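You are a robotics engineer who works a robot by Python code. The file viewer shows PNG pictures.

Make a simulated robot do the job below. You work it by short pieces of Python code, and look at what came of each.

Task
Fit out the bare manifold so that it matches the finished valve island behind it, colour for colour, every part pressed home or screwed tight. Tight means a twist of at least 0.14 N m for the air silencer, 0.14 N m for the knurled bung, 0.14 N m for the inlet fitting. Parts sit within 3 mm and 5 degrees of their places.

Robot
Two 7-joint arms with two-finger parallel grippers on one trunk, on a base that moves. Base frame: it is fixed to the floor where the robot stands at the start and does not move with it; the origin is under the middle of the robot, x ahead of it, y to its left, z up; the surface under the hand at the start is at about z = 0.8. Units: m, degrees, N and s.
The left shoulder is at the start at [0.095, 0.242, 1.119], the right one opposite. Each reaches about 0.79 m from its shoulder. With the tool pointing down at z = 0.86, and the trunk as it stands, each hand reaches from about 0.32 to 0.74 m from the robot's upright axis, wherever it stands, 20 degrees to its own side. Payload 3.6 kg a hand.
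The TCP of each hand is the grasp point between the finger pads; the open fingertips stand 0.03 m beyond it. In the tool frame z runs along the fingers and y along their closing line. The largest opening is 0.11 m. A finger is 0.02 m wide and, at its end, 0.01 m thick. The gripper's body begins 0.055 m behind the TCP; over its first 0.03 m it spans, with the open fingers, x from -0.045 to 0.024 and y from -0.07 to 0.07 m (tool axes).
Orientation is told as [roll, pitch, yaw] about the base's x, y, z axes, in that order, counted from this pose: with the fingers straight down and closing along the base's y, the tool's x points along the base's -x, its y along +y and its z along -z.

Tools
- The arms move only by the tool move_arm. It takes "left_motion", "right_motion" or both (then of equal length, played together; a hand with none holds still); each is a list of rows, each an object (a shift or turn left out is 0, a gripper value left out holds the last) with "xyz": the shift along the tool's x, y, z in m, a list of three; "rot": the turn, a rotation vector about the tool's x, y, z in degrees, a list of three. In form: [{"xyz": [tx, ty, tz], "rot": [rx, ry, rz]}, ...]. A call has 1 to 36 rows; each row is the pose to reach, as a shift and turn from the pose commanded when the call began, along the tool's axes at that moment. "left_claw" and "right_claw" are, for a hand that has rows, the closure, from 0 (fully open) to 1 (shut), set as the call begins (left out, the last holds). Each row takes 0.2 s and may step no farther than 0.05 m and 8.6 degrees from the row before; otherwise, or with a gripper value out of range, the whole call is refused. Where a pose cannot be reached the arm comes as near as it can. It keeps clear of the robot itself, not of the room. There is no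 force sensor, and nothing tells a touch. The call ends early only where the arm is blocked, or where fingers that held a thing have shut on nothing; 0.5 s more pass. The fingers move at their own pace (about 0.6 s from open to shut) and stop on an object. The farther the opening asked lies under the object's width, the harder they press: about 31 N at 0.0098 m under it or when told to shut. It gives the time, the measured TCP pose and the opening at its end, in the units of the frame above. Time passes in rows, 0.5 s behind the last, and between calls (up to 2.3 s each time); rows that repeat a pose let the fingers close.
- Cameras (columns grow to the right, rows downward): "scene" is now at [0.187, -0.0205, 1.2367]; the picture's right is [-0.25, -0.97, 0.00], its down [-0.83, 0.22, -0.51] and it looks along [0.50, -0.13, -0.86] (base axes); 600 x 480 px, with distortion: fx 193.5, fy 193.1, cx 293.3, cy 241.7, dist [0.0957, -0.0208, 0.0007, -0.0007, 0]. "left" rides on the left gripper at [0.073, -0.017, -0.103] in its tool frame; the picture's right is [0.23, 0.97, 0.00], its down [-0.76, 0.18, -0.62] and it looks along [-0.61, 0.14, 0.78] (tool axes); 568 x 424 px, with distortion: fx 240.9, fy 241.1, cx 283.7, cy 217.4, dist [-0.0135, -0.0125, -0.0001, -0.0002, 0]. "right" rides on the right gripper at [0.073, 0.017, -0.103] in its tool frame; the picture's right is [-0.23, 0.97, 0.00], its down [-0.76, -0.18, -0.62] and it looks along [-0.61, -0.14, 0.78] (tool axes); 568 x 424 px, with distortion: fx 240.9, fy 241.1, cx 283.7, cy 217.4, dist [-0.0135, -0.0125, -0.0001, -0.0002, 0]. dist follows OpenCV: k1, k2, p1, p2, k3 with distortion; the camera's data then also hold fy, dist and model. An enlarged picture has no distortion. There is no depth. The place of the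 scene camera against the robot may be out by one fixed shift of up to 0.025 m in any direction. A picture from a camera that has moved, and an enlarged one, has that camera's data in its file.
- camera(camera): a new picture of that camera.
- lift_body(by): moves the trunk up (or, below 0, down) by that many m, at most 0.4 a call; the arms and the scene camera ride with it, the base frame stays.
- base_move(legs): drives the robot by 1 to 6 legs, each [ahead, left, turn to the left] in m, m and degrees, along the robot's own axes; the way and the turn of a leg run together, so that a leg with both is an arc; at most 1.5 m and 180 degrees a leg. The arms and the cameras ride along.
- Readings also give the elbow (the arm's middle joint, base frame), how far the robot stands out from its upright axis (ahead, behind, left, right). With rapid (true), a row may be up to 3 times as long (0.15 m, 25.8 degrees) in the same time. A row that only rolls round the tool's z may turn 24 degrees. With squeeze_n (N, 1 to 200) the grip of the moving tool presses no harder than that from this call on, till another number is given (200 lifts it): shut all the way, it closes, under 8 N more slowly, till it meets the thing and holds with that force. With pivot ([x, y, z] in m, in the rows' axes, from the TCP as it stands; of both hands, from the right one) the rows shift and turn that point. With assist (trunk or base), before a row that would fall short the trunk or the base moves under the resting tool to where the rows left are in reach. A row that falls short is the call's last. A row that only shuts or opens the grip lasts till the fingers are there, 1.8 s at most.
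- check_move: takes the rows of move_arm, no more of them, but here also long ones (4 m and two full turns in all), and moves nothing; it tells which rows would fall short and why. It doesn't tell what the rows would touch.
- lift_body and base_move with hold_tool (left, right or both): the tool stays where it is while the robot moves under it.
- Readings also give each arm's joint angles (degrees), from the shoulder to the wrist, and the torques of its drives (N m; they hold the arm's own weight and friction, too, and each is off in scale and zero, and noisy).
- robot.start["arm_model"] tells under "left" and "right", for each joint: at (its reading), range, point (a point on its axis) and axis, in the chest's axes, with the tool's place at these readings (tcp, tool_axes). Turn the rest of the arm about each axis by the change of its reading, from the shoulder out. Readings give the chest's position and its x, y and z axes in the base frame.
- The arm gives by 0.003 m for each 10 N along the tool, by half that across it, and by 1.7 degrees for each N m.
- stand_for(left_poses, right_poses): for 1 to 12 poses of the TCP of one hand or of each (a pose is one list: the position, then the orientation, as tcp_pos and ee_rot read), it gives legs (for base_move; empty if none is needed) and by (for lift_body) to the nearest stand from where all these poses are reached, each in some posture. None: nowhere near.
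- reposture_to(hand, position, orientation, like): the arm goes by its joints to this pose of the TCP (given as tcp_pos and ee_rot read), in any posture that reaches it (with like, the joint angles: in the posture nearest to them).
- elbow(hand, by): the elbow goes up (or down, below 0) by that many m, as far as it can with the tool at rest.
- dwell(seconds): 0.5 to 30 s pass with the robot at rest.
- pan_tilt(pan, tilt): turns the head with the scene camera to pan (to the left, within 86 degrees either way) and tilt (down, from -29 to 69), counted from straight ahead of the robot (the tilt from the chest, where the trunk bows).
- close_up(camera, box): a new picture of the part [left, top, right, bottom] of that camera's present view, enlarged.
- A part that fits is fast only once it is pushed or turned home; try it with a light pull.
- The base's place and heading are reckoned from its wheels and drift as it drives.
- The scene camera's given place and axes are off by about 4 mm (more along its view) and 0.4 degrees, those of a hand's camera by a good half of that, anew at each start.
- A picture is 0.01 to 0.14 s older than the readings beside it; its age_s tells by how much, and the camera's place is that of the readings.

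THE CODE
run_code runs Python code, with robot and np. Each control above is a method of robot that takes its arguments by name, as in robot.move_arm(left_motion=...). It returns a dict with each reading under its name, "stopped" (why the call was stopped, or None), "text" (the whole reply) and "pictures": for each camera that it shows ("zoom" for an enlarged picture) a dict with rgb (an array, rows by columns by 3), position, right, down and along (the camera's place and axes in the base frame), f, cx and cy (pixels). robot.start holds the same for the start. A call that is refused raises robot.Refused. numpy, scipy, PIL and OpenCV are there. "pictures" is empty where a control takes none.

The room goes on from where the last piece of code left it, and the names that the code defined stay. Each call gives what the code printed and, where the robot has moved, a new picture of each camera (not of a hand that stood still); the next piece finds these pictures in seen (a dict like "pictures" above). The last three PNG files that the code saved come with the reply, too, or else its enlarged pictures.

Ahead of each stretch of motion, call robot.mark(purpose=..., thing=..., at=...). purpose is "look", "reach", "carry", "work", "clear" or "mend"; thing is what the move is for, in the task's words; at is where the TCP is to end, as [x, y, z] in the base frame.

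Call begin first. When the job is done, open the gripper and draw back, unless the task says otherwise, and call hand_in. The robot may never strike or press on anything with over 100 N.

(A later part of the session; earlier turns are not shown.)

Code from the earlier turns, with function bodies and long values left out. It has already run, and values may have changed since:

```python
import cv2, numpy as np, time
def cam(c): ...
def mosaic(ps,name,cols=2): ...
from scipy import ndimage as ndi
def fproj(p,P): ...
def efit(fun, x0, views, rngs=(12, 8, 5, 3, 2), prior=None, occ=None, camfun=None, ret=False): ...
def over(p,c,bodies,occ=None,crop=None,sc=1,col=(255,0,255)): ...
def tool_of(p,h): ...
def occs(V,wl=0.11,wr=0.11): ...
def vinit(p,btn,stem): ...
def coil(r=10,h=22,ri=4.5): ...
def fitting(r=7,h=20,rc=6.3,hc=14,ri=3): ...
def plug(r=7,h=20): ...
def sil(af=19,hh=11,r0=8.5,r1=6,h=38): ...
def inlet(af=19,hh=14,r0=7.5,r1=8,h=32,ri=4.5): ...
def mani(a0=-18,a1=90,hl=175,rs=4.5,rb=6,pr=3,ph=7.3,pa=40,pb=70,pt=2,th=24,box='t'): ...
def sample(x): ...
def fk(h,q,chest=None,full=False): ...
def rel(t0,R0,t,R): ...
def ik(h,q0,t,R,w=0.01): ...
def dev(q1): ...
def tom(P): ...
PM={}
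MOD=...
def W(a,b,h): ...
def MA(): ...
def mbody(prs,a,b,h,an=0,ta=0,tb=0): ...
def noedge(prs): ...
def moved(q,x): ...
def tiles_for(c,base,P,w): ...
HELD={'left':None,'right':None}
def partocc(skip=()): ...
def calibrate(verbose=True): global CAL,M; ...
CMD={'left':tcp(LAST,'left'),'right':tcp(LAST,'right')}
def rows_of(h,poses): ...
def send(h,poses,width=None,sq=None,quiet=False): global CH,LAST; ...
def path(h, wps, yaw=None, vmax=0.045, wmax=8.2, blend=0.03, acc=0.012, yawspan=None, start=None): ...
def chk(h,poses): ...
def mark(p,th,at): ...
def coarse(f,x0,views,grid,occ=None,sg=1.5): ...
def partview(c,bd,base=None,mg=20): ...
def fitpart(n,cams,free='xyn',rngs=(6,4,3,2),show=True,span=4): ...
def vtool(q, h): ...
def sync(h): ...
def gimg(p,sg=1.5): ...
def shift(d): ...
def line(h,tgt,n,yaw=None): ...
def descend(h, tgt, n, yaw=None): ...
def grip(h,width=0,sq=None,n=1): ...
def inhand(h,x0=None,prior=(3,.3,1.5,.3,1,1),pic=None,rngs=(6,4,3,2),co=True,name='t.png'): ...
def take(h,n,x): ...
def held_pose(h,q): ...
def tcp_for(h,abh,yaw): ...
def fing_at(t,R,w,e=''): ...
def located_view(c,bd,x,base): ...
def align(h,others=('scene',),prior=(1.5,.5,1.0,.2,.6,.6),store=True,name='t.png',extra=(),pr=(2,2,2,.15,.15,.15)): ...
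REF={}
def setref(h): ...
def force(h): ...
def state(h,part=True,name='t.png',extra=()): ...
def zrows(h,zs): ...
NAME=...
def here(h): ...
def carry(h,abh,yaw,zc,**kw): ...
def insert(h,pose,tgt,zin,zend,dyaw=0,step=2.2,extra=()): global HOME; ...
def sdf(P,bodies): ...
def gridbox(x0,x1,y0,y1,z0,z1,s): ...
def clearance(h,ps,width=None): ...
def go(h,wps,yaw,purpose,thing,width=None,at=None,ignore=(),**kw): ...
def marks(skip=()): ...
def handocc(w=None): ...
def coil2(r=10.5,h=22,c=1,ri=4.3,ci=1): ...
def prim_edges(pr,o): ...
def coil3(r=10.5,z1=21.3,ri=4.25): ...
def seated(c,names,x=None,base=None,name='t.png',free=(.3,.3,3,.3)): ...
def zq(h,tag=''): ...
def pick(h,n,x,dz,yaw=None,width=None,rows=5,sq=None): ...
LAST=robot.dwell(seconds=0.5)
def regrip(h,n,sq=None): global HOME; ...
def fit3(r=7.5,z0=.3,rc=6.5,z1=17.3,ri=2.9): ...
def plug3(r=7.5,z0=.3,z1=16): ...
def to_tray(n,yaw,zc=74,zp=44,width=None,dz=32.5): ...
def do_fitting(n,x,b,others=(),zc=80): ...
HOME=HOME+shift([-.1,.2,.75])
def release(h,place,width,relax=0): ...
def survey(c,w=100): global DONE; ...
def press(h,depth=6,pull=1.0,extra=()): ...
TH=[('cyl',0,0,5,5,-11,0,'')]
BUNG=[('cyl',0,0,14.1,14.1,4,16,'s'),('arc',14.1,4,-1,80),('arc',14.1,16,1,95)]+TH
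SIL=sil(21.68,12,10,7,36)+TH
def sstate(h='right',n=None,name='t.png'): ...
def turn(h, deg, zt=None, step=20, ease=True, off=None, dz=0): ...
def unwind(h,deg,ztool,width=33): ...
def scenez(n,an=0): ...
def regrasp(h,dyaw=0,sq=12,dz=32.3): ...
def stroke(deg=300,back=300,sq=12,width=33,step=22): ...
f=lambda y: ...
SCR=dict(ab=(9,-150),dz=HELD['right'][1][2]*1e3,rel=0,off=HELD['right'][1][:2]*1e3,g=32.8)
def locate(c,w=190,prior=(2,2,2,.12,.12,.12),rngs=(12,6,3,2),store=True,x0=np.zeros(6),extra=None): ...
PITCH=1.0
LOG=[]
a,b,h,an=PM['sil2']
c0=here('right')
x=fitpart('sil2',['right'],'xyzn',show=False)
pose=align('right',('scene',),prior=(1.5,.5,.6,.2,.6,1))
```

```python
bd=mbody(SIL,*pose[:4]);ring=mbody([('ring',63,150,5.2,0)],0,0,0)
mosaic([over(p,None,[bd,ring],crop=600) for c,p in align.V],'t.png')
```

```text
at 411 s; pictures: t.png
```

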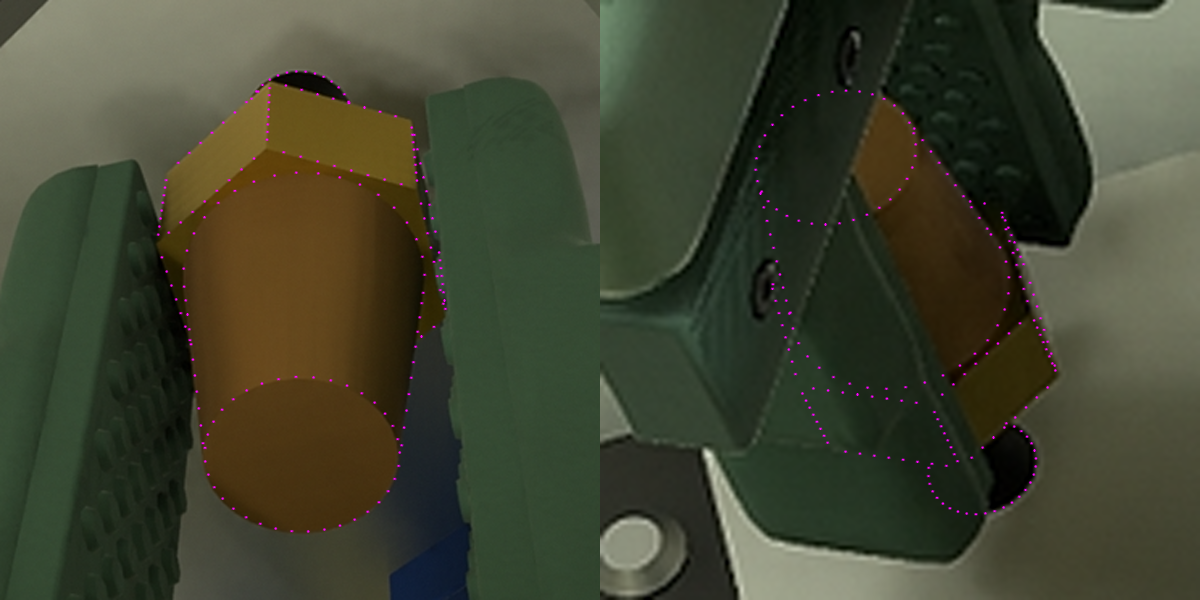

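```python
def stroke(deg=300,back=300,sq=200,width=34,step=22):
    n=HELD['right'][0]; mark('work',NAME[n],HOME); ze=SCR['z0']-SCR['turned']/360*PITCH; g=SCR['g']
    unwind('right',back+(0 if n=='bung' else np.clip((SCR['rel']+30)%60-30,-2,2)),ze+g,width); SCR['rel']=0; SCR['dz']=g; SCR['off']=np.zeros(2); y=sstate(name=None)
    if abs(y[2]-ze)>.9 or np.linalg.norm(SCR['tool']-tom(CMD['right'][0])-REF['right']['off'])>2.8: raise RuntimeError('height not as expected %.2f'%ze)
    regrasp('right',sq=sq,dz=g)
    send('right',turn('right',-deg,dz=-deg/360*PITCH-.15,step=step),quiet=True); SCR['turned']+=deg; y=sstate(); SCR['y']=y.copy(); SCR['y'][2]=SCR['z0']-SCR['turned']/360*PITCH; scenez(n); return y
p=insert('right',pose,(63,150,0),14,3,0,step=2.0)
SCR=dict(ab=(63,150),dz=HELD['right'][1][2]*1e3,rel=0,off=HELD['right'][1][:2]*1e3,g=32.4,z0=4.2,turned=0);y=sstate()
assert abs(y[2]-4.2)<.7
mark('work','air silencer',HOME)
send('right',turn('right',-290,dz=-.8,step=22),quiet=True);SCR['turned']=290;y=sstate();scenez('sil2')
for k in range(3):
    y=stroke(300)
    if abs(SCR['rel'])>3: break
```

```text
give vis [-0.02  0.03  1.15] read [ 0.86 -1.07  1.8 ] F [-1.  1. -3.] {'n': 217, 'mad': 0.22} tool [ 62.93 149.76  35.12]
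  part if not slipped [ 62.92 150.     4.15  60.11  -0.23  -0.01]
  slip [-0.03  0.03  0.06  0.1  -0.09 -0.12] {'n': 106, 'mad': 0.11, 'inl': 0.96}
t 412.7 yaw cmd 240.5 tool yaw -119.8 tool [ 62.93 149.75  35.12] give [-0.03  0.03  1.14] | part [  62.93  150.      4.17 -119.8 ] slip -0.0 {'n': 106, 'mad': 0.11, 'inl': 0.97} | j7 -122.4 tq7 0.12 F [-1.  1. -3.] w 0.0234 {'n': 217, 'mad': 0.23}
t 416.4 yaw cmd -49.5 tool yaw -49.9 tool [ 63.31 150.01  34.47] give [0.05 0.02 1.3 ] | part [ 63.11 150.06   3.42 -49.7 ] slip 0.2 {'n': 107, 'mad': 0.13, 'inl': 0.97} | j7 160.3 tq7 0.12 F [-2.  1. -3.] w 0.0234 {'n': 522, 'mad': 0.34}
   scene [ 63.   150.02   3.56 -49.45] {'n': 68, 'mad': 0.15, 'inl': 0.93}
t 420.6 yaw cmd 250.7 tool yaw -109.3 tool [ 62.42 151.12  36.1 ] give [-0.58  1.12  0.31] | part [  63.    149.98    3.36 -109.93] slip -0.7 {'n': 163, 'mad': 0.11, 'inl': 0.98} | j7 -131.8 tq7 0.19 F [-0.  0. -2.] w 0.0335 {'n': 88, 'mad': 0.11}
t 424.8 yaw cmd -49.3 tool yaw -49.4 tool [ 63.01 150.28  35.02] give [0.01 0.28 0.24] | part [ 63.12 150.04   2.59 -50.37] slip -0.3 {'n': 106, 'mad': 0.11, 'inl': 0.99} | j7 159.9 tq7 0.11 F [-1. -4. -0.] w 0.0235 {'n': 502, 'mad': 0.24}
   scene [ 63.   150.     2.75 -49.42] {'n': 61, 'mad': 0.12, 'inl': 0.92}
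t 428.9 yaw cmd 249.7 tool yaw -110.2 tool [ 62.55 149.46  35.25] give [-0.45 -0.54  0.28] | part [  63.    149.98    2.57 -110.64] slip -0.5 {'n': 160, 'mad': 0.11, 'inl': 0.96} | j7 -130.8 tq7 0.15 F [-0.  0. -1.] w 0.0335 {'n': 92, 'mad': 0.15}
t 433.1 yaw cmd -50.3 tool yaw -50.5 tool [ 63.48 149.73  34.36] give [ 0.48 -0.27  0.38] | part [ 63.11 150.03   1.65 -50.77] slip 0.2 {'n': 105, 'mad': 0.09, 'inl': 0.99} | j7 161.2 tq7 0.11 F [-2.  1. -0.] w 0.0233 {'n': 516, 'mad': 0.33}
   scene [ 63.   150.02   1.95 -50.14] {'n': 60, 'mad': 0.11, 'inl': 0.95}
t 437.8 yaw cmd 249.4 tool yaw -110.6 tool [ 63.77 149.38  34.14] give [ 0.77 -0.62  0.01] | part [  62.99  149.93    1.45 -111.08] slip -0.4 {'n': 160, 'mad': 0.13, 'inl': 0.97} | j7 -131.2 tq7 0.12 F [-1. -1.  0.] w 0.0337 {'n': 90, 'mad': 0.08}
t 441.9 yaw cmd -50.6 tool yaw -50.7 tool [ 63.14 150.07  33.14] give [0.14 0.07 0.27] | part [ 63.09 150.01   0.82 -52.86] slip -1.7 {'n': 106, 'mad': 0.11, 'inl': 0.99} | j7 161.4 tq7 0.14 F [ 2. -0.  1.] w 0.0234 {'n': 435, 'mad': 0.28}
   scene [ 63.   150.01   1.13 -52.17] {'n': 52, 'mad': 0.14, 'inl': 0.94}
at 442 s; pictures: scene, right, t.png
```

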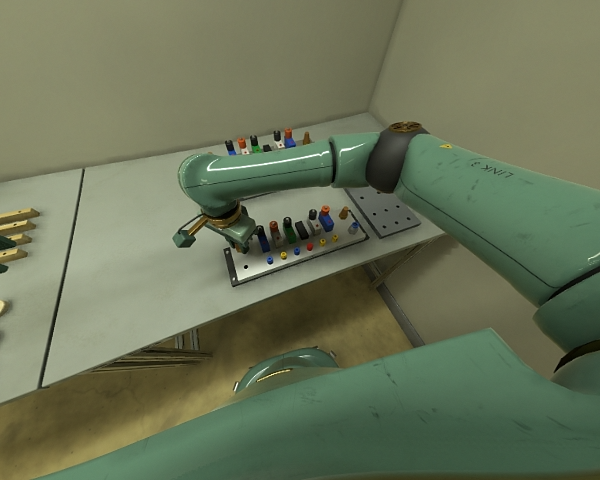

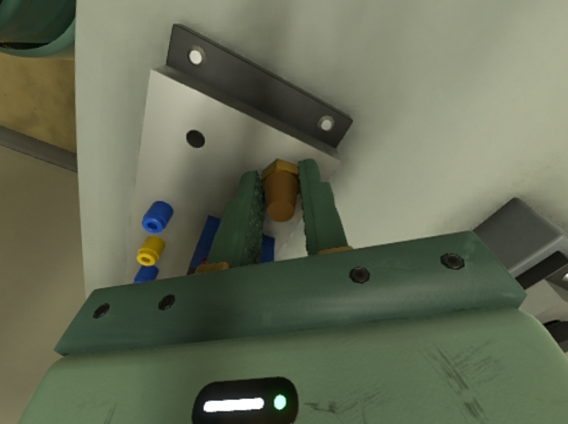

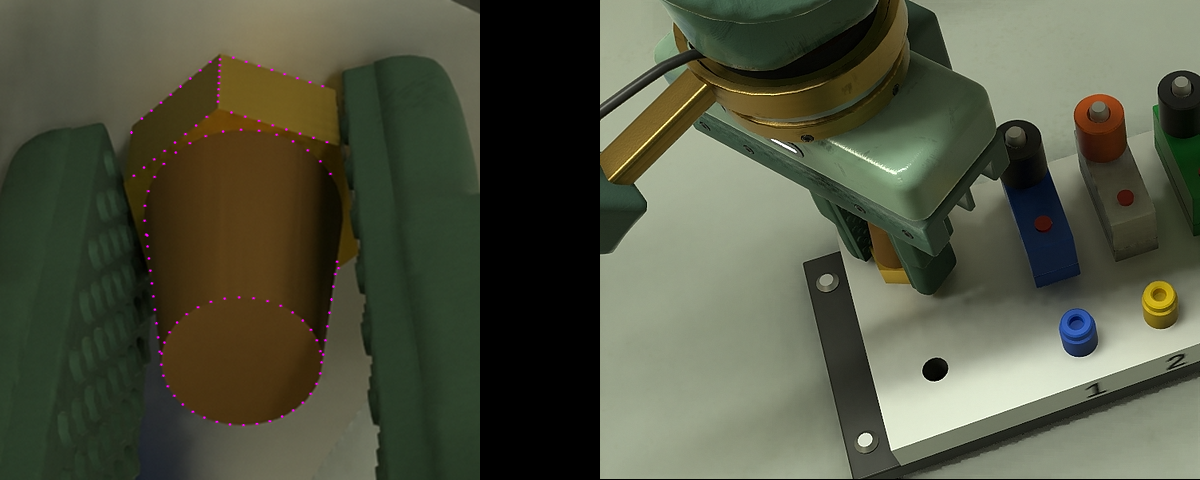

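```python
def last_stroke(fast,slow,back=300,width=34):
    n=HELD['right'][0]; mark('work',NAME[n],HOME); ze=SCR['z0']-SCR['turned']/360*PITCH; g=SCR['g']
    unwind('right',back+(0 if n=='bung' else np.clip((SCR['rel']+30)%60-30,-2,2)),ze+g,width); SCR['rel']=0; SCR['dz']=g; y=sstate(name=None)
    if abs(y[2]-ze)>.9 or np.linalg.norm(SCR['tool']-tom(CMD['right'][0])-REF['right']['off'])>2.8: raise RuntimeError('height not as expected %.2f'%ze)
    regrasp('right',sq=200,dz=g); ps=turn('right',-fast,dz=-fast/360*PITCH-.15,step=22); t,yw=ps[-1]
    ps+=[(t,yw-5*(k+1)) for k in range(int(slow/5))]; send('right',ps,quiet=True); return sstate()
y=last_stroke(222,20)
for d in(5,5,20):
    send('right',turn('right',-d,step=7),quiet=True);y=sstate()
scenez('sil2')
```

```text
t 445.9 yaw cmd 247.4 tool yaw -112.4 tool [ 63.57 150.55  32.8 ] give [ 0.57  0.55 -0.49] | part [  63.01  149.97    0.88 -113.22] slip -0.8 {'n': 161, 'mad': 0.11, 'inl': 0.96} | j7 -129.6 tq7 0.08 F [-0. -0. -1.] w 0.0343 {'n': 82, 'mad': 0.11}
t 450.3 yaw cmd 5.4 tool yaw 5.9 tool [ 62.52 150.07  31.88] give [-0.48  0.07 -0.64] | part [ 63.04 150.03   0.11   7.1 ] slip 2.1 {'n': 95, 'mad': 0.11, 'inl': 0.98} | j7 105.9 tq7 0.32 F [ 0. -2.  3.] w 0.0236 {'n': 890, 'mad': 0.33}
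t 450.9 yaw cmd 0.4 tool yaw 0.9 tool [ 62.26 150.1   31.88] give [-0.74  0.1  -0.64] | part [ 63.04 150.     0.08   3.39] slip 1.2 {'n': 101, 'mad': 0.12, 'inl': 0.99} | j7 111.0 tq7 0.31 F [ 1. -3.  6.] w 0.0236 {'n': 1292, 'mad': 0.28}
t 451.4 yaw cmd -4.6 tool yaw -4.2 tool [ 62.09 150.16  31.89] give [-0.91  0.16 -0.63] | part [ 63.04 150.03   0.09   0.36] slip 2.1 {'n': 103, 'mad': 0.09, 'inl': 0.98} | j7 115.9 tq7 0.36 F [ 1. -3.  3.] w 0.0236 {'n': 1502, 'mad': 0.32}
t 452.3 yaw cmd -24.6 tool yaw -24.0 tool [ 62.08 150.49  32.24] give [-0.92  0.49 -0.27] | part [ 63.01 149.99   0.17   0.2 ] slip 19.6 {'n': 119, 'mad': 0.1, 'inl': 0.99} | j7 135.6 tq7 0.34 F [ 1. -2.  3.] w 0.0236 {'n': 1522, 'mad': 0.35}
   scene [ 63.   150.     0.22   0.44] {'n': 86, 'mad': 0.11, 'inl': 0.92}
at 452 s; pictures: scene, right, t.png
```

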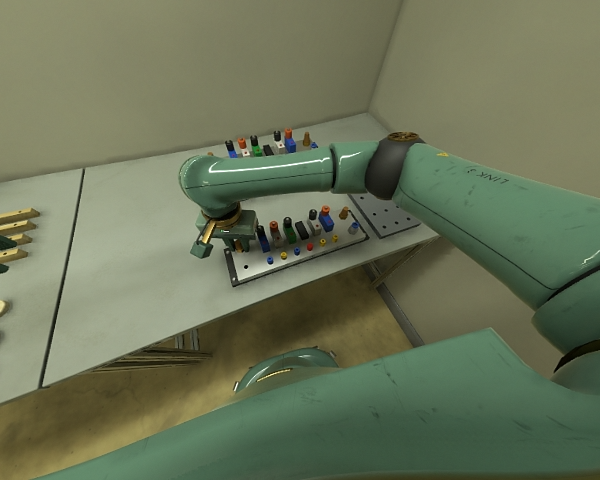

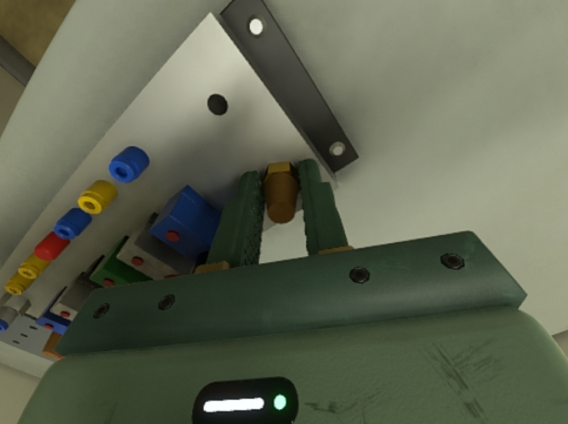

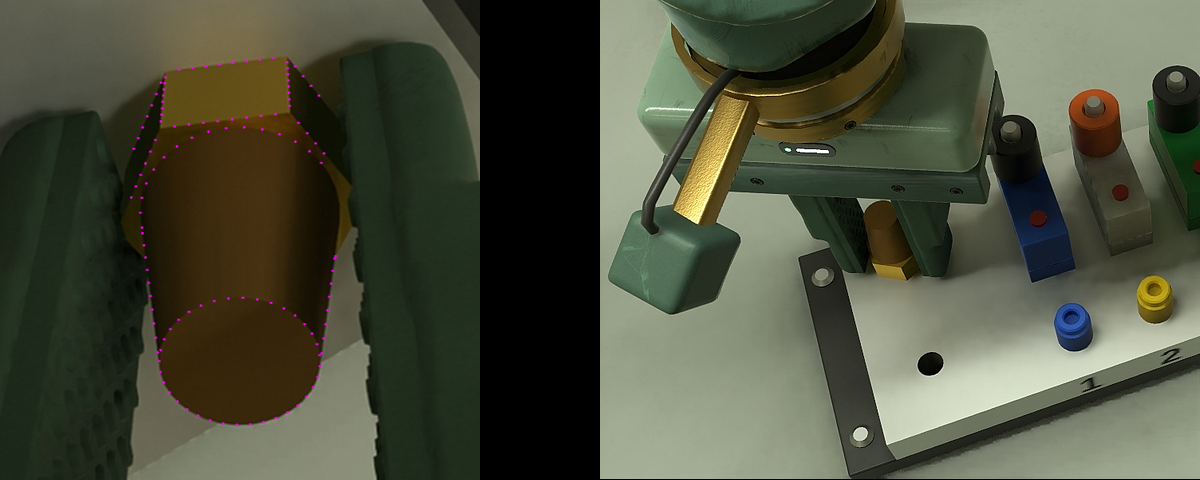

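```python
release('right',[63,150,0.2,0.3],40)
a,b,h,an=PM['bung'];c0=here('right')
go('right',[(c0[0],c0[1],118),(a,b,92),(a,b,44)],MA()+180,'reach','knurled bung',at=(a,b,19),ignore=('manifold',))
x=fitpart('bung',['right'],'xyz',show=False);print(tom(tool_of(cam('right'),'right')[0]))
xl,info,tl,base=locate('right',rngs=(16,10,6,3,2));print(xl,info)
p=located_view('right',mbody(BUNG,*x),xl,base)
def bung3(r,z0,z1): return [('cyl',0,0,r,r,z0,z1,'s'),('arc',r,z0,-1,80),('arc',r,z1,1,95),('arc',r,z1,-1,70)]
f=lambda y:[mbody(bung3(*y[3:]),*y[:3])]
yb,info=efit(f,[176,-250,-14,14.1,4,16],[(None,p)],occ=handocc(),prior=[3,3,.01,1,2,.01],rngs=(8,4,3,2));print(yb,info)
mosaic([cv2.resize((np.sqrt(p['rgb']/255.)*255).astype(np.uint8),None,fx=1.4,fy=1.4),over(p,None,f(yb),crop=600)],'t.png')
```

```text
rows 30 near {'sil2': (8.1, 0), 'manifold': (5.0, 0)}
t 459.4 cmd [ 176. -250.   44.] 176.6 read-cmd [ 1.3  0.7 -0.2] [-0.1, 0.1, 176.3] w 0.0396 j7 -127.1 tq [20.39, 4.94, 4.05, 2.47, -0.19, 0.08, 0.13]
bung ['right'] xyz [ 174.68 -249.58  -13.13   -0.  ] {'n': 74, 'mad': 0.38, 'inl': 0.64}
[ 175.1971 -250.7843   44.5956]
[ 0.5297 -0.4264 -0.7955  0.034  -0.0202  0.0183] {'n': 203, 'mad': 0.23}
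[ 175.1922 -249.9087  -14.       14.037     2.9128   16.    ] {'n': 95, 'mad': 0.18, 'inl': 0.88}
at 459 s; pictures: scene, right, t.png
```

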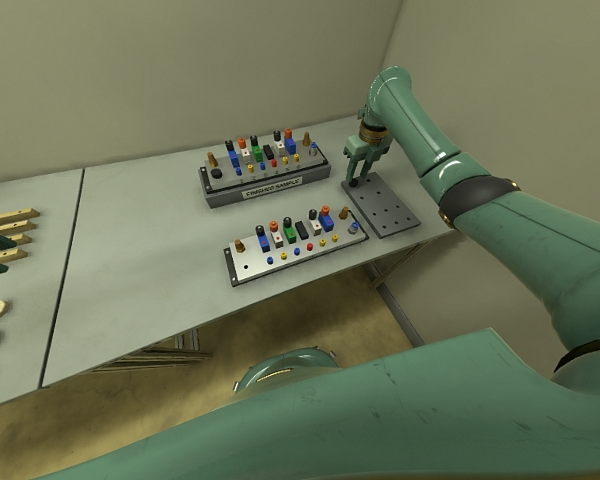

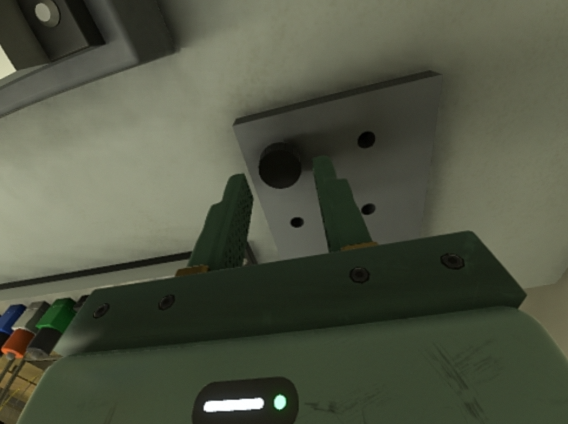

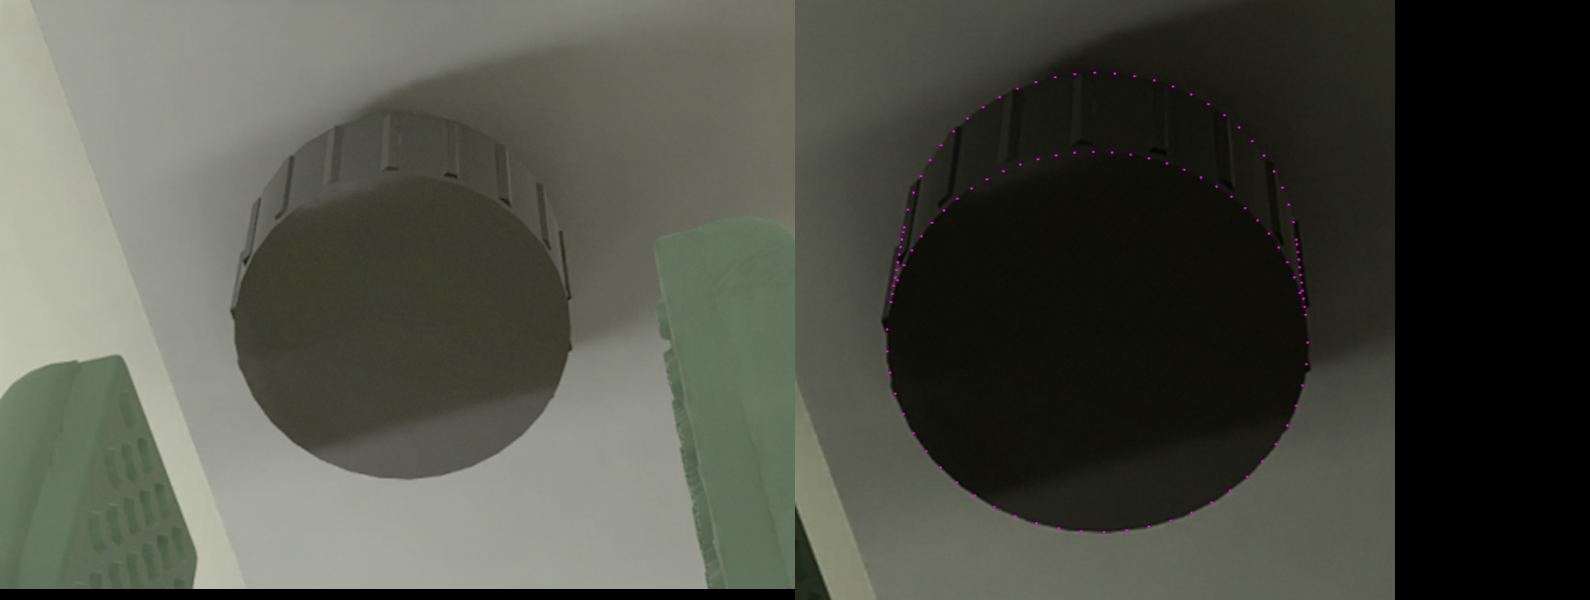

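```python
xs,info,_,bs=locate('scene',w=120,rngs=(6,3,2),store=False)
V=[(None,p),(None,located_view('scene',f(yb)[0],xs,bs))]
yb2,info=efit(f,yb,V,occ=handocc(),prior=[3,3,.01,1,2,2],rngs=(6,4,3,2));print(yb2,info)
f2=lambda y:[mbody(bung3(14,y[0],y[1]),289.65,150,50)]
ys,info=efit(f2,[3.5,16.5],[(None,located_view('scene',f2([3.5,16.5])[0],xs,bs))],rngs=(6,4,3,2));print('sample',ys,info)
z1=float(np.clip(yb2[5],15.8,17.2));BUNG=bung3(14.03,z1-13.05,z1)+TH;MOD['bung']=BUNG
x=fitpart('bung',['right'],'xyz',show=False)
pick('right','bung',x,33,rows=4,sq=200)
print(chk('right',[(W(176,-250,110),176.6),(W(9,150,110),237)]+[(W(9,150,34),y) for y in(256,180,120,60,0,-46)]))
carry('right',(9,150,18),MA()+240,124,ignore=('tray',))
pose=align('right',('scene',),prior=(1.5,.5,.6,.2,.6,.01),name=None)
bd=mbody(BUNG,*pose[:4]);ring=mbody([('ring',9,150,5.2,0)],0,0,0)
mosaic([over(p,None,[bd,ring],crop=600) for c,p in align.V],'t.png')
```

```text
[ 175.8359 -250.0897  -13.9999   13.9086    4.2134   17.2826] {'n': 173, 'mad': 0.14, 'inl': 0.91}
sample [ 3.783  16.9828] {'n': 110, 'mad': 0.18, 'inl': 0.84}
bung ['right'] xyz [ 174.64 -249.58  -14.3     0.  ] {'n': 95, 'mad': 0.19, 'inl': 0.89}
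bung ['right'] xyz [ 174.64 -250.45  -14.89   -0.  ] {'n': 96, 'mad': 0.16, 'inl': 0.93}
before closing [ 0.49  0.14 32.2 ]
t 461.0 cmd [ 175.4 -248.8   18.1] 176.6 read-cmd [-1.1  1.3 -1.2] [-0.1, 0.1, 176.5] w 0.0264 j7 -131.3 tq [19.19, 6.42, 4.3, 2.64, -0.05, -0.02, 0.15]
in hand bung [ 0.36 -0.31 32.55] axis [ 0.08 -0.03] change [-0.14 -0.31 -0.05 -0.03 -0.08 -0.  ] {'n': 44, 'mad': 0.39, 'inl': 0.64}
every row is in reach
rows 18 near {'tray': (4.2, 0)}
t 465.0 cmd [  9.1 149.5  50.6] 236.6 read-cmd [ 1.3 -0.6 -2.4] [0.2, 0.1, -123.6] w 0.0264 j7 -107.8 tq [15.29, -3.89, 6.41, 1.66, -0.16, 0.05, 0.11]
loc right [ 0.05 -1.11  0.03  0.03  0.02  0.03] {'n': 511, 'mad': 0.17}
loc scene [ 0.14 -0.02  0.35 -0.    0.03 -0.01] {'n': 811, 'mad': 0.24}
bung pose [ 10.14 149.94  17.47  59.84  -0.12   0.13] in hand [ 0.82 -0.19 31.57] change [ 0.46  0.13 -0.98  0.02 -0.13  0.  ] {'n': 52, 'mad': 0.12, 'inl': 0.96}
at 465 s; pictures: scene, right, t.png
```

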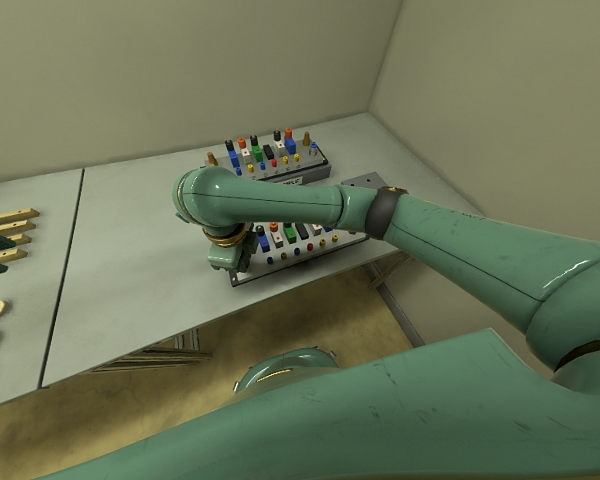

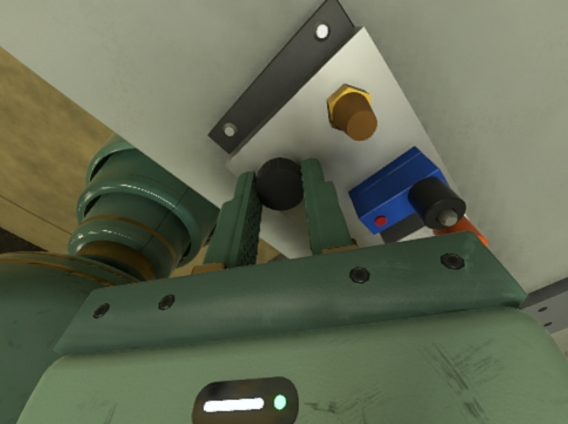

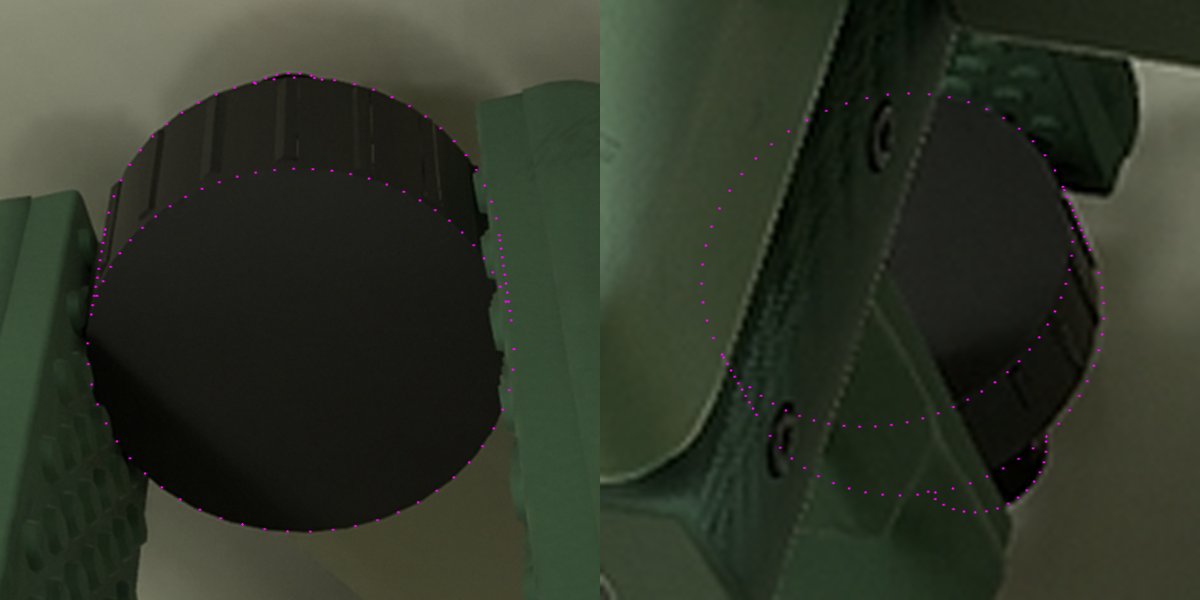

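```python
p=insert('right',pose,(9,150,0),14,3,0,step=2.0)
SCR=dict(ab=(9,150),dz=HELD['right'][1][2]*1e3,rel=0,off=HELD['right'][1][:2]*1e3,g=33,z0=4.0,turned=0);y=sstate()
assert abs(y[2]-4.1)<.7 and state.d[2]>.3
mark('work','knurled bung',HOME)
send('right',turn('right',-282,dz=-.8,step=22),quiet=True);SCR['turned']=282;y=sstate();scenez('bung')
for k in range(3):
    y=stroke(305,back=305,width=36)
    if LAST['right_joint torques'][6]>.26: break
```

```text
give vis [-0.21 -0.26  0.65] read [-1.09  0.41  0.47] F [-1.  2.  2.] {'n': 488, 'mad': 0.17} tool [  8.43 148.91  35.22]
  part if not slipped [  8.81 149.7    3.65  59.8   -0.15   0.2 ]
  slip [ 0.01 -0.02  0.05  0.   -0.03  0.  ] {'n': 55, 'mad': 0.14, 'inl': 0.96}
t 467.4 yaw cmd 240.0 tool yaw -120.2 tool [  8.43 148.91  35.22] give [-0.2  -0.26  0.65] | part [   8.93  149.91    3.98 -120.2 ] slip 0.0 {'n': 52, 'mad': 0.2, 'inl': 0.94} | j7 -109.3 tq7 0.09 F [-1.  2.  2.] w 0.0264 {'n': 487, 'mad': 0.18}
t 470.9 yaw cmd -42.0 tool yaw -42.3 tool [  9.89 149.29  34.35] give [ 0.16 -0.31  0.57] | part [  9.05 149.9    3.07 -42.33] slip 0.0 {'n': 46, 'mad': 0.22, 'inl': 0.89} | j7 162.7 tq7 0.17 F [-3. -0.  6.] w 0.0264 {'n': 183, 'mad': 0.11}
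   scene [  9.   150.     3.11 -42.33] {'n': 47, 'mad': 0.27, 'inl': 0.85}
t 475.2 yaw cmd 263.0 tool yaw -96.7 tool [  7.6  150.05  37.67] give [-1.4   0.05  1.45] | part [  8.93 149.73   2.86 -96.74] slip -0.0 {'n': 90, 'mad': 0.16, 'inl': 0.96} | j7 -131.9 tq7 0.12 F [-0.  0. -1.] w 0.0355 {'n': 556, 'mad': 0.14}
t 479.5 yaw cmd -42.0 tool yaw -42.0 tool [  9.39 149.92  35.11] give [ 0.39 -0.08  0.25] | part [  9.15 149.87   2.05 -41.98] slip -0.0 {'n': 45, 'mad': 0.39, 'inl': 0.91} | j7 161.8 tq7 0.14 F [-1.  1.  1.] w 0.0266 {'n': 179, 'mad': 0.11}
   scene [  9.   150.01   2.36 -41.98] {'n': 41, 'mad': 0.25, 'inl': 0.76}
t 483.8 yaw cmd 263.0 tool yaw -96.8 tool [  8.62 151.    35.78] give [-0.38  1.    0.41] | part [  9.   149.75   2.12 -96.77] slip -0.0 {'n': 89, 'mad': 0.38, 'inl': 0.75} | j7 -132.7 tq7 0.15 F [-1. -0. -2.] w 0.0356 {'n': 502, 'mad': 0.15}
t 488.0 yaw cmd -42.0 tool yaw -41.8 tool [  8.74 150.35  34.68] give [-0.26  0.35  0.55] | part [  9.15 149.89   1.2  -41.85] slip 0.0 {'n': 43, 'mad': 0.31, 'inl': 0.86} | j7 162.1 tq7 0.09 F [ 0. -3.  0.] w 0.0264 {'n': 176, 'mad': 0.11}
   scene [  9.   150.01   1.54 -41.85] {'n': 42, 'mad': 0.32, 'inl': 0.88}
t 492.1 yaw cmd 263.0 tool yaw -96.8 tool [  9.78 149.62  34.17] give [ 0.78 -0.38 -0.36] | part [  8.93 149.93   1.45 -96.8 ] slip -0.0 {'n': 89, 'mad': 0.56, 'inl': 0.57} | j7 -133.2 tq7 0.15 F [ 0.  1. -1.] w 0.0357 {'n': 509, 'mad': 0.13}
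t 496.3 yaw cmd -42.0 tool yaw -41.9 tool [  9.43 149.79  33.77] give [ 0.43 -0.21  0.32] | part [  9.11 149.89   0.38 -41.9 ] slip -0.0 {'n': 43, 'mad': 0.39, 'inl': 0.77} | j7 162.0 tq7 0.13 F [-2. -2.  1.] w 0.0265 {'n': 167, 'mad': 0.09}
   scene [  9.   150.01   0.67 -41.9 ] {'n': 44, 'mad': 0.38, 'inl': 0.89}
at 496 s; pictures: scene, right, t.png
```

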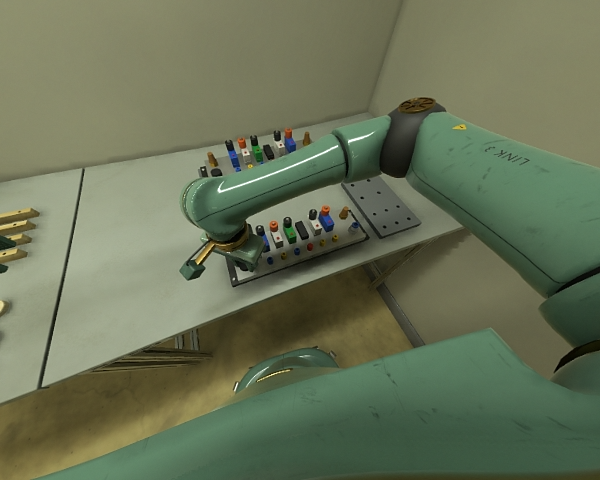

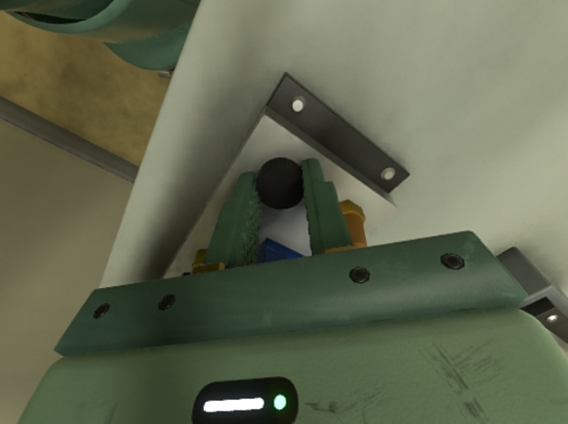

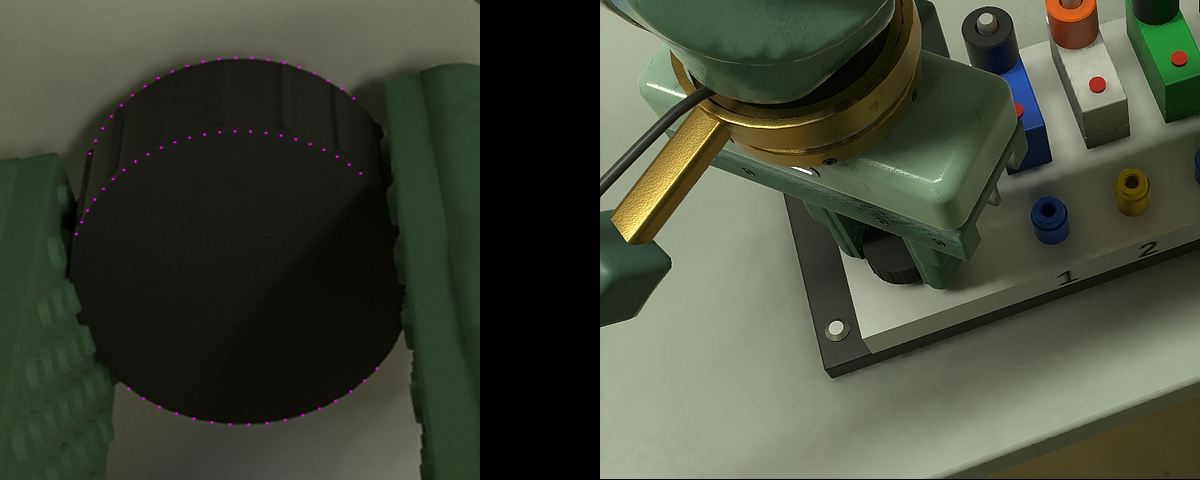

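```python
STR=[]
def ribs():
    x,info,tl,base=locate('right',store=False,rngs=(16,10,6,3,2),prior=(2,2,2,.2,.2,.2)); y=SCR['y']; p=located_view('right',mbody(BUNG,*y),x,base)
    o=tom(p['position']); ph=np.degrees(np.arctan2(o[1]-y[1],o[0]-y[0]))%360; an=np.arange(130,250,.2); zz=np.arange(5.5,15,.2)
    A,Z=np.meshgrid(np.radians(an),zz); P=np.array([W(y[0]+14.2*np.cos(a),y[1]+14.2*np.sin(a),y[2]+z) for a,z in zip(A.ravel(),Z.ravel())])
    uv=fproj(p,P); g=ndi.map_coordinates(p['rgb'].astype(float).mean(2),[uv[:,1],uv[:,0]],order=1).reshape(A.shape)
    e=np.gradient(np.log(g.mean(0)+2))**2*(abs(an-ph)<40); ps=np.degrees(np.angle((e*np.exp(1j*np.radians(an*18))).sum()))/18
    print('   rib phase',round(ps,1),'view from',round(ph)); gg=np.clip((g/np.median(g)-.5)*255,0,255).astype(np.uint8); STR.append(np.dstack([gg]*3))
y=last_stroke(215,15,back=305,width=36);ribs()
for d in(8,7,7,15):
    send('right',turn('right',-d,step=5),quiet=True);y=sstate();ribs()
    if LAST['right_joint torques'][6]>.45: break
scenez('bung');mosaic([cv2.resize(s,None,fx=2,fy=2) for s in STR],'s.png',1)
```

```text
t 500.9 yaw cmd 263.0 tool yaw -96.8 tool [  9.24 150.13  34.22] give [0.24 0.13 0.54] | part [  8.92 149.72   0.36 -96.81] slip 0.0 {'n': 89, 'mad': 0.18, 'inl': 0.94} | j7 -133.5 tq7 0.14 F [-1. -1.  1.] w 0.0354 {'n': 501, 'mad': 0.14}
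t 504.8 yaw cmd 33.0 tool yaw 33.4 tool [  8.7  149.97  33.64] give [-0.3  -0.03  1.03] | part [  9.15 150.06  -0.29  33.38] slip -0.0 {'n': 53, 'mad': 0.21, 'inl': 0.94} | j7 88.8 tq7 0.28 F [-1. -3. -2.] w 0.0264 {'n': 915, 'mad': 0.46}
   rib phase -1.3 view from 199
t 505.5 yaw cmd 25.0 tool yaw 25.3 tool [  8.7  150.    33.58] give [-0.3   0.    0.97] | part [  9.16 150.04  -0.35  25.32] slip -0.0 {'n': 57, 'mad': 0.16, 'inl': 0.98} | j7 96.5 tq7 0.37 F [-2. -4.  0.] w 0.0264 {'n': 1349, 'mad': 0.42}
   rib phase -9.7 view from 191
t 506.3 yaw cmd 18.0 tool yaw 18.3 tool [  7.77 149.65  33.6 ] give [-1.23 -0.35  0.99] | part [  9.13 150.02  -0.24  18.35] slip 0.0 {'n': 61, 'mad': 0.16, 'inl': 0.97} | j7 103.5 tq7 0.38 F [-3. -4.  1.] w 0.0265 {'n': 955, 'mad': 0.4}
   rib phase 8.1 view from 185
t 506.9 yaw cmd 11.0 tool yaw 11.9 tool [  6.69 149.61  33.64] give [-2.31 -0.39  1.02] | part [  9.14 150.02  -0.12  11.95] slip 0.0 {'n': 60, 'mad': 0.22, 'inl': 0.97} | j7 109.5 tq7 0.49 F [ 2. -1. -1.] w 0.0265 {'n': 1535, 'mad': 0.39}
   rib phase 7.4 view from 178
   scene [  9.   150.    -0.07  11.95] {'n': 42, 'mad': 0.13, 'inl': 0.93}
at 507 s; pictures: scene, right, t.png, s.png
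```

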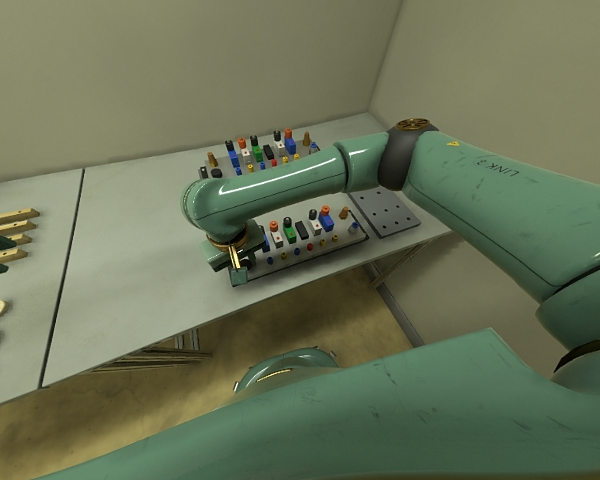

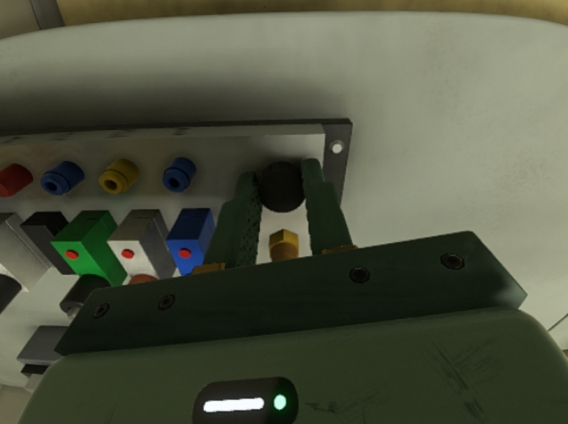

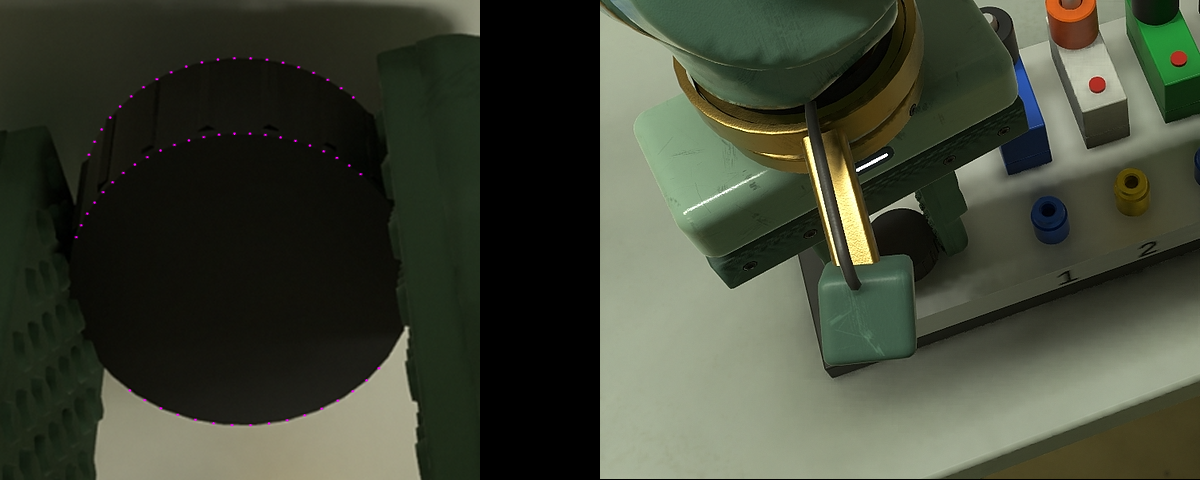

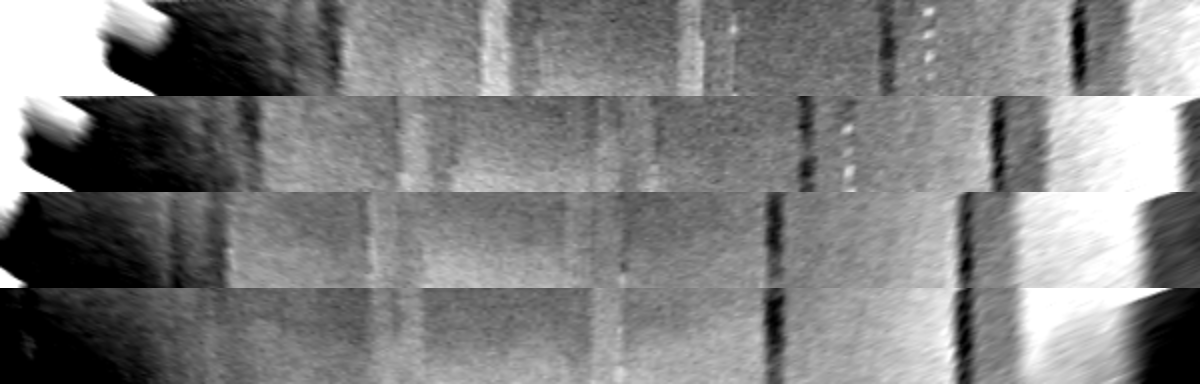

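```python
release('right',[9,150,0,0],42);c0=here('right')
go('right',[(c0[0],c0[1],125),(10,-250,190)],MA(),'clear','knurled bung',ignore=('manifold',))
survey('scene')
a=robot.close_up(camera='scene',box=[215,180,375,308])['pictures']['zoom'];b=robot.close_up(camera='scene',box=[190,105,340,225])['pictures']['zoom']
mosaic([cv2.resize(i['rgb'],None,fx=1.5,fy=1.5,interpolation=cv2.INTER_CUBIC) for i in(a,b)],'t.png');print(LAST['text'])
```

```text
rows 15 near {'bung': (6.6, 0), 'manifold': (4.9, 0)}
t 511.5 cmd [  10. -250.  190.] -3.4 read-cmd [-0.6  1.8 -2.1] [0.1, -0.3, -3.5] w 0.0413 j7 75.3 tq [12.68, -0.52, 7.29, -1.04, -0.1, -0.01, 0.2]
[ 0.6313  0.1913 -0.0195 -0.0337  0.066  -0.0143] {'n': 216, 'mad': 0.08}
scene FB1 [ 0.02 -0.08  0.    0.  ] {'n': 110, 'mad': 0.11, 'inl': 0.95}
scene FY2 [-0.01 -0.08  0.   -0.  ] {'n': 110, 'mad': 0.1, 'inl': 0.96}
scene FB2 [ 0.   -0.01  0.   -0.  ] {'n': 110, 'mad': 0.1, 'inl': 0.97}
scene FR [-0.15  0.08 -0.   -0.  ] {'n': 80, 'mad': 0.11, 'inl': 1.0}
scene FY3 [-0.05  0.03 -0.   -0.  ] {'n': 110, 'mad': 0.15, 'inl': 0.97}
scene FY1 [ 0.64 -0.39  0.    0.  ] {'n': 110, 'mad': 0.16, 'inl': 0.97}
scene bung [-0.04 -0.11 -0.   -0.  ] {'n': 109, 'mad': 0.21, 'inl': 0.93}
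scene inlet [-0.02  0.13  0.   -0.1 ] {'n': 184, 'mad': 0.1, 'inl': 0.96}
scene B1 [ 0.03 -0.1  -0.   -0.  ] {'n': 66, 'mad': 0.18, 'inl': 0.97}
scene W1 [-0.01  0.15 -0.   -0.  ] {'n': 66, 'mad': 0.18, 'inl': 0.92}
scene G [-0.01 -0.28 -0.   -0.  ] {'n': 66, 'mad': 0.18, 'inl': 0.98}
scene BP [ 0.39 -0.15 -0.   -0.33] {'n': 143, 'mad': 0.27, 'inl': 0.87}
scene W2 [ 0.09  0.14 -0.   -0.  ] {'n': 64, 'mad': 0.21, 'inl': 0.92}
scene B2 [ 0.    0.16 -0.    0.  ] {'n': 66, 'mad': 0.33, 'inl': 0.94}
scene sil2 [-0.03 -0.12  0.    0.12] {'n': 169, 'mad': 0.09, 'inl': 0.91}
scene sil1 [ 0.01  0.02 -0.    0.17] {'n': 165, 'mad': 0.08, 'inl': 0.92}
scene K3 [-0.19  0.09 -0.   -0.  ] {'n': 50, 'mad': 0.08, 'inl': 1.0}
scene O2 [ 0.3   0.17 -0.    0.  ] {'n': 52, 'mad': 0.12, 'inl': 1.0}
scene K2 [-0.22 -0.52 -0.   -0.  ] {'n': 50, 'mad': 0.12, 'inl': 0.96}
scene K1 [ 0.14  0.53 -0.    0.  ] {'n': 56, 'mad': 0.08, 'inl': 1.0}
scene O1 [ 0.29  0.19 -0.    0.  ] {'n': 54, 'mad': 0.13, 'inl': 1.0}
t: 511.5
left_tcp_pos: [0.4802, 0.2882, 1.0007]
left_ee_rot: [0.0, 0.1, -93.2]
left_width: 0.0355
left_joint angles: [78.1, 72.8, -61.2, 116.0, 131.9, -124.9, 1.7]
left_joint torques: [9.91, 2.58, 8.1, 1.54, -0.19, 0.03, 0.04]
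left_elbow: [0.2775, 0.4932, 1.1429]
right_tcp_pos: [0.3572, -0.4331, 1.0191]
right_ee_rot: [0.1, -0.3, -3.5]
right_width: 0.0413
right_joint angles: [99.5, 74.3, -82.5, 115.4, 133.7, -119.1, 75.3]
right_joint torques: [12.68, -0.52, 7.29, -1.04, -0.1, -0.01, 0.2]
right_elbow: [0.0953, -0.5582, 1.171]
right joints allow a turn about the tool's z of: [100.0, -280.0]
trunk travel left (down, up): [-0.286, 0.477]
robot x, y, heading: [-0.0001, -0.0032, -9.8]
stands out: [0.482, 0.295, 0.604, 0.602]
chest position: [0.0583, -0.0106, 1.1719]
chest axes: [[0.9724, -0.1685, -0.1614], [0.1707, 0.9853, 0.0], [0.159, -0.0276, 0.9869]]
head pan, tilt: [-14.5, 59.0]
at 512 s; pictures: scene, right, s.png, t.png
```

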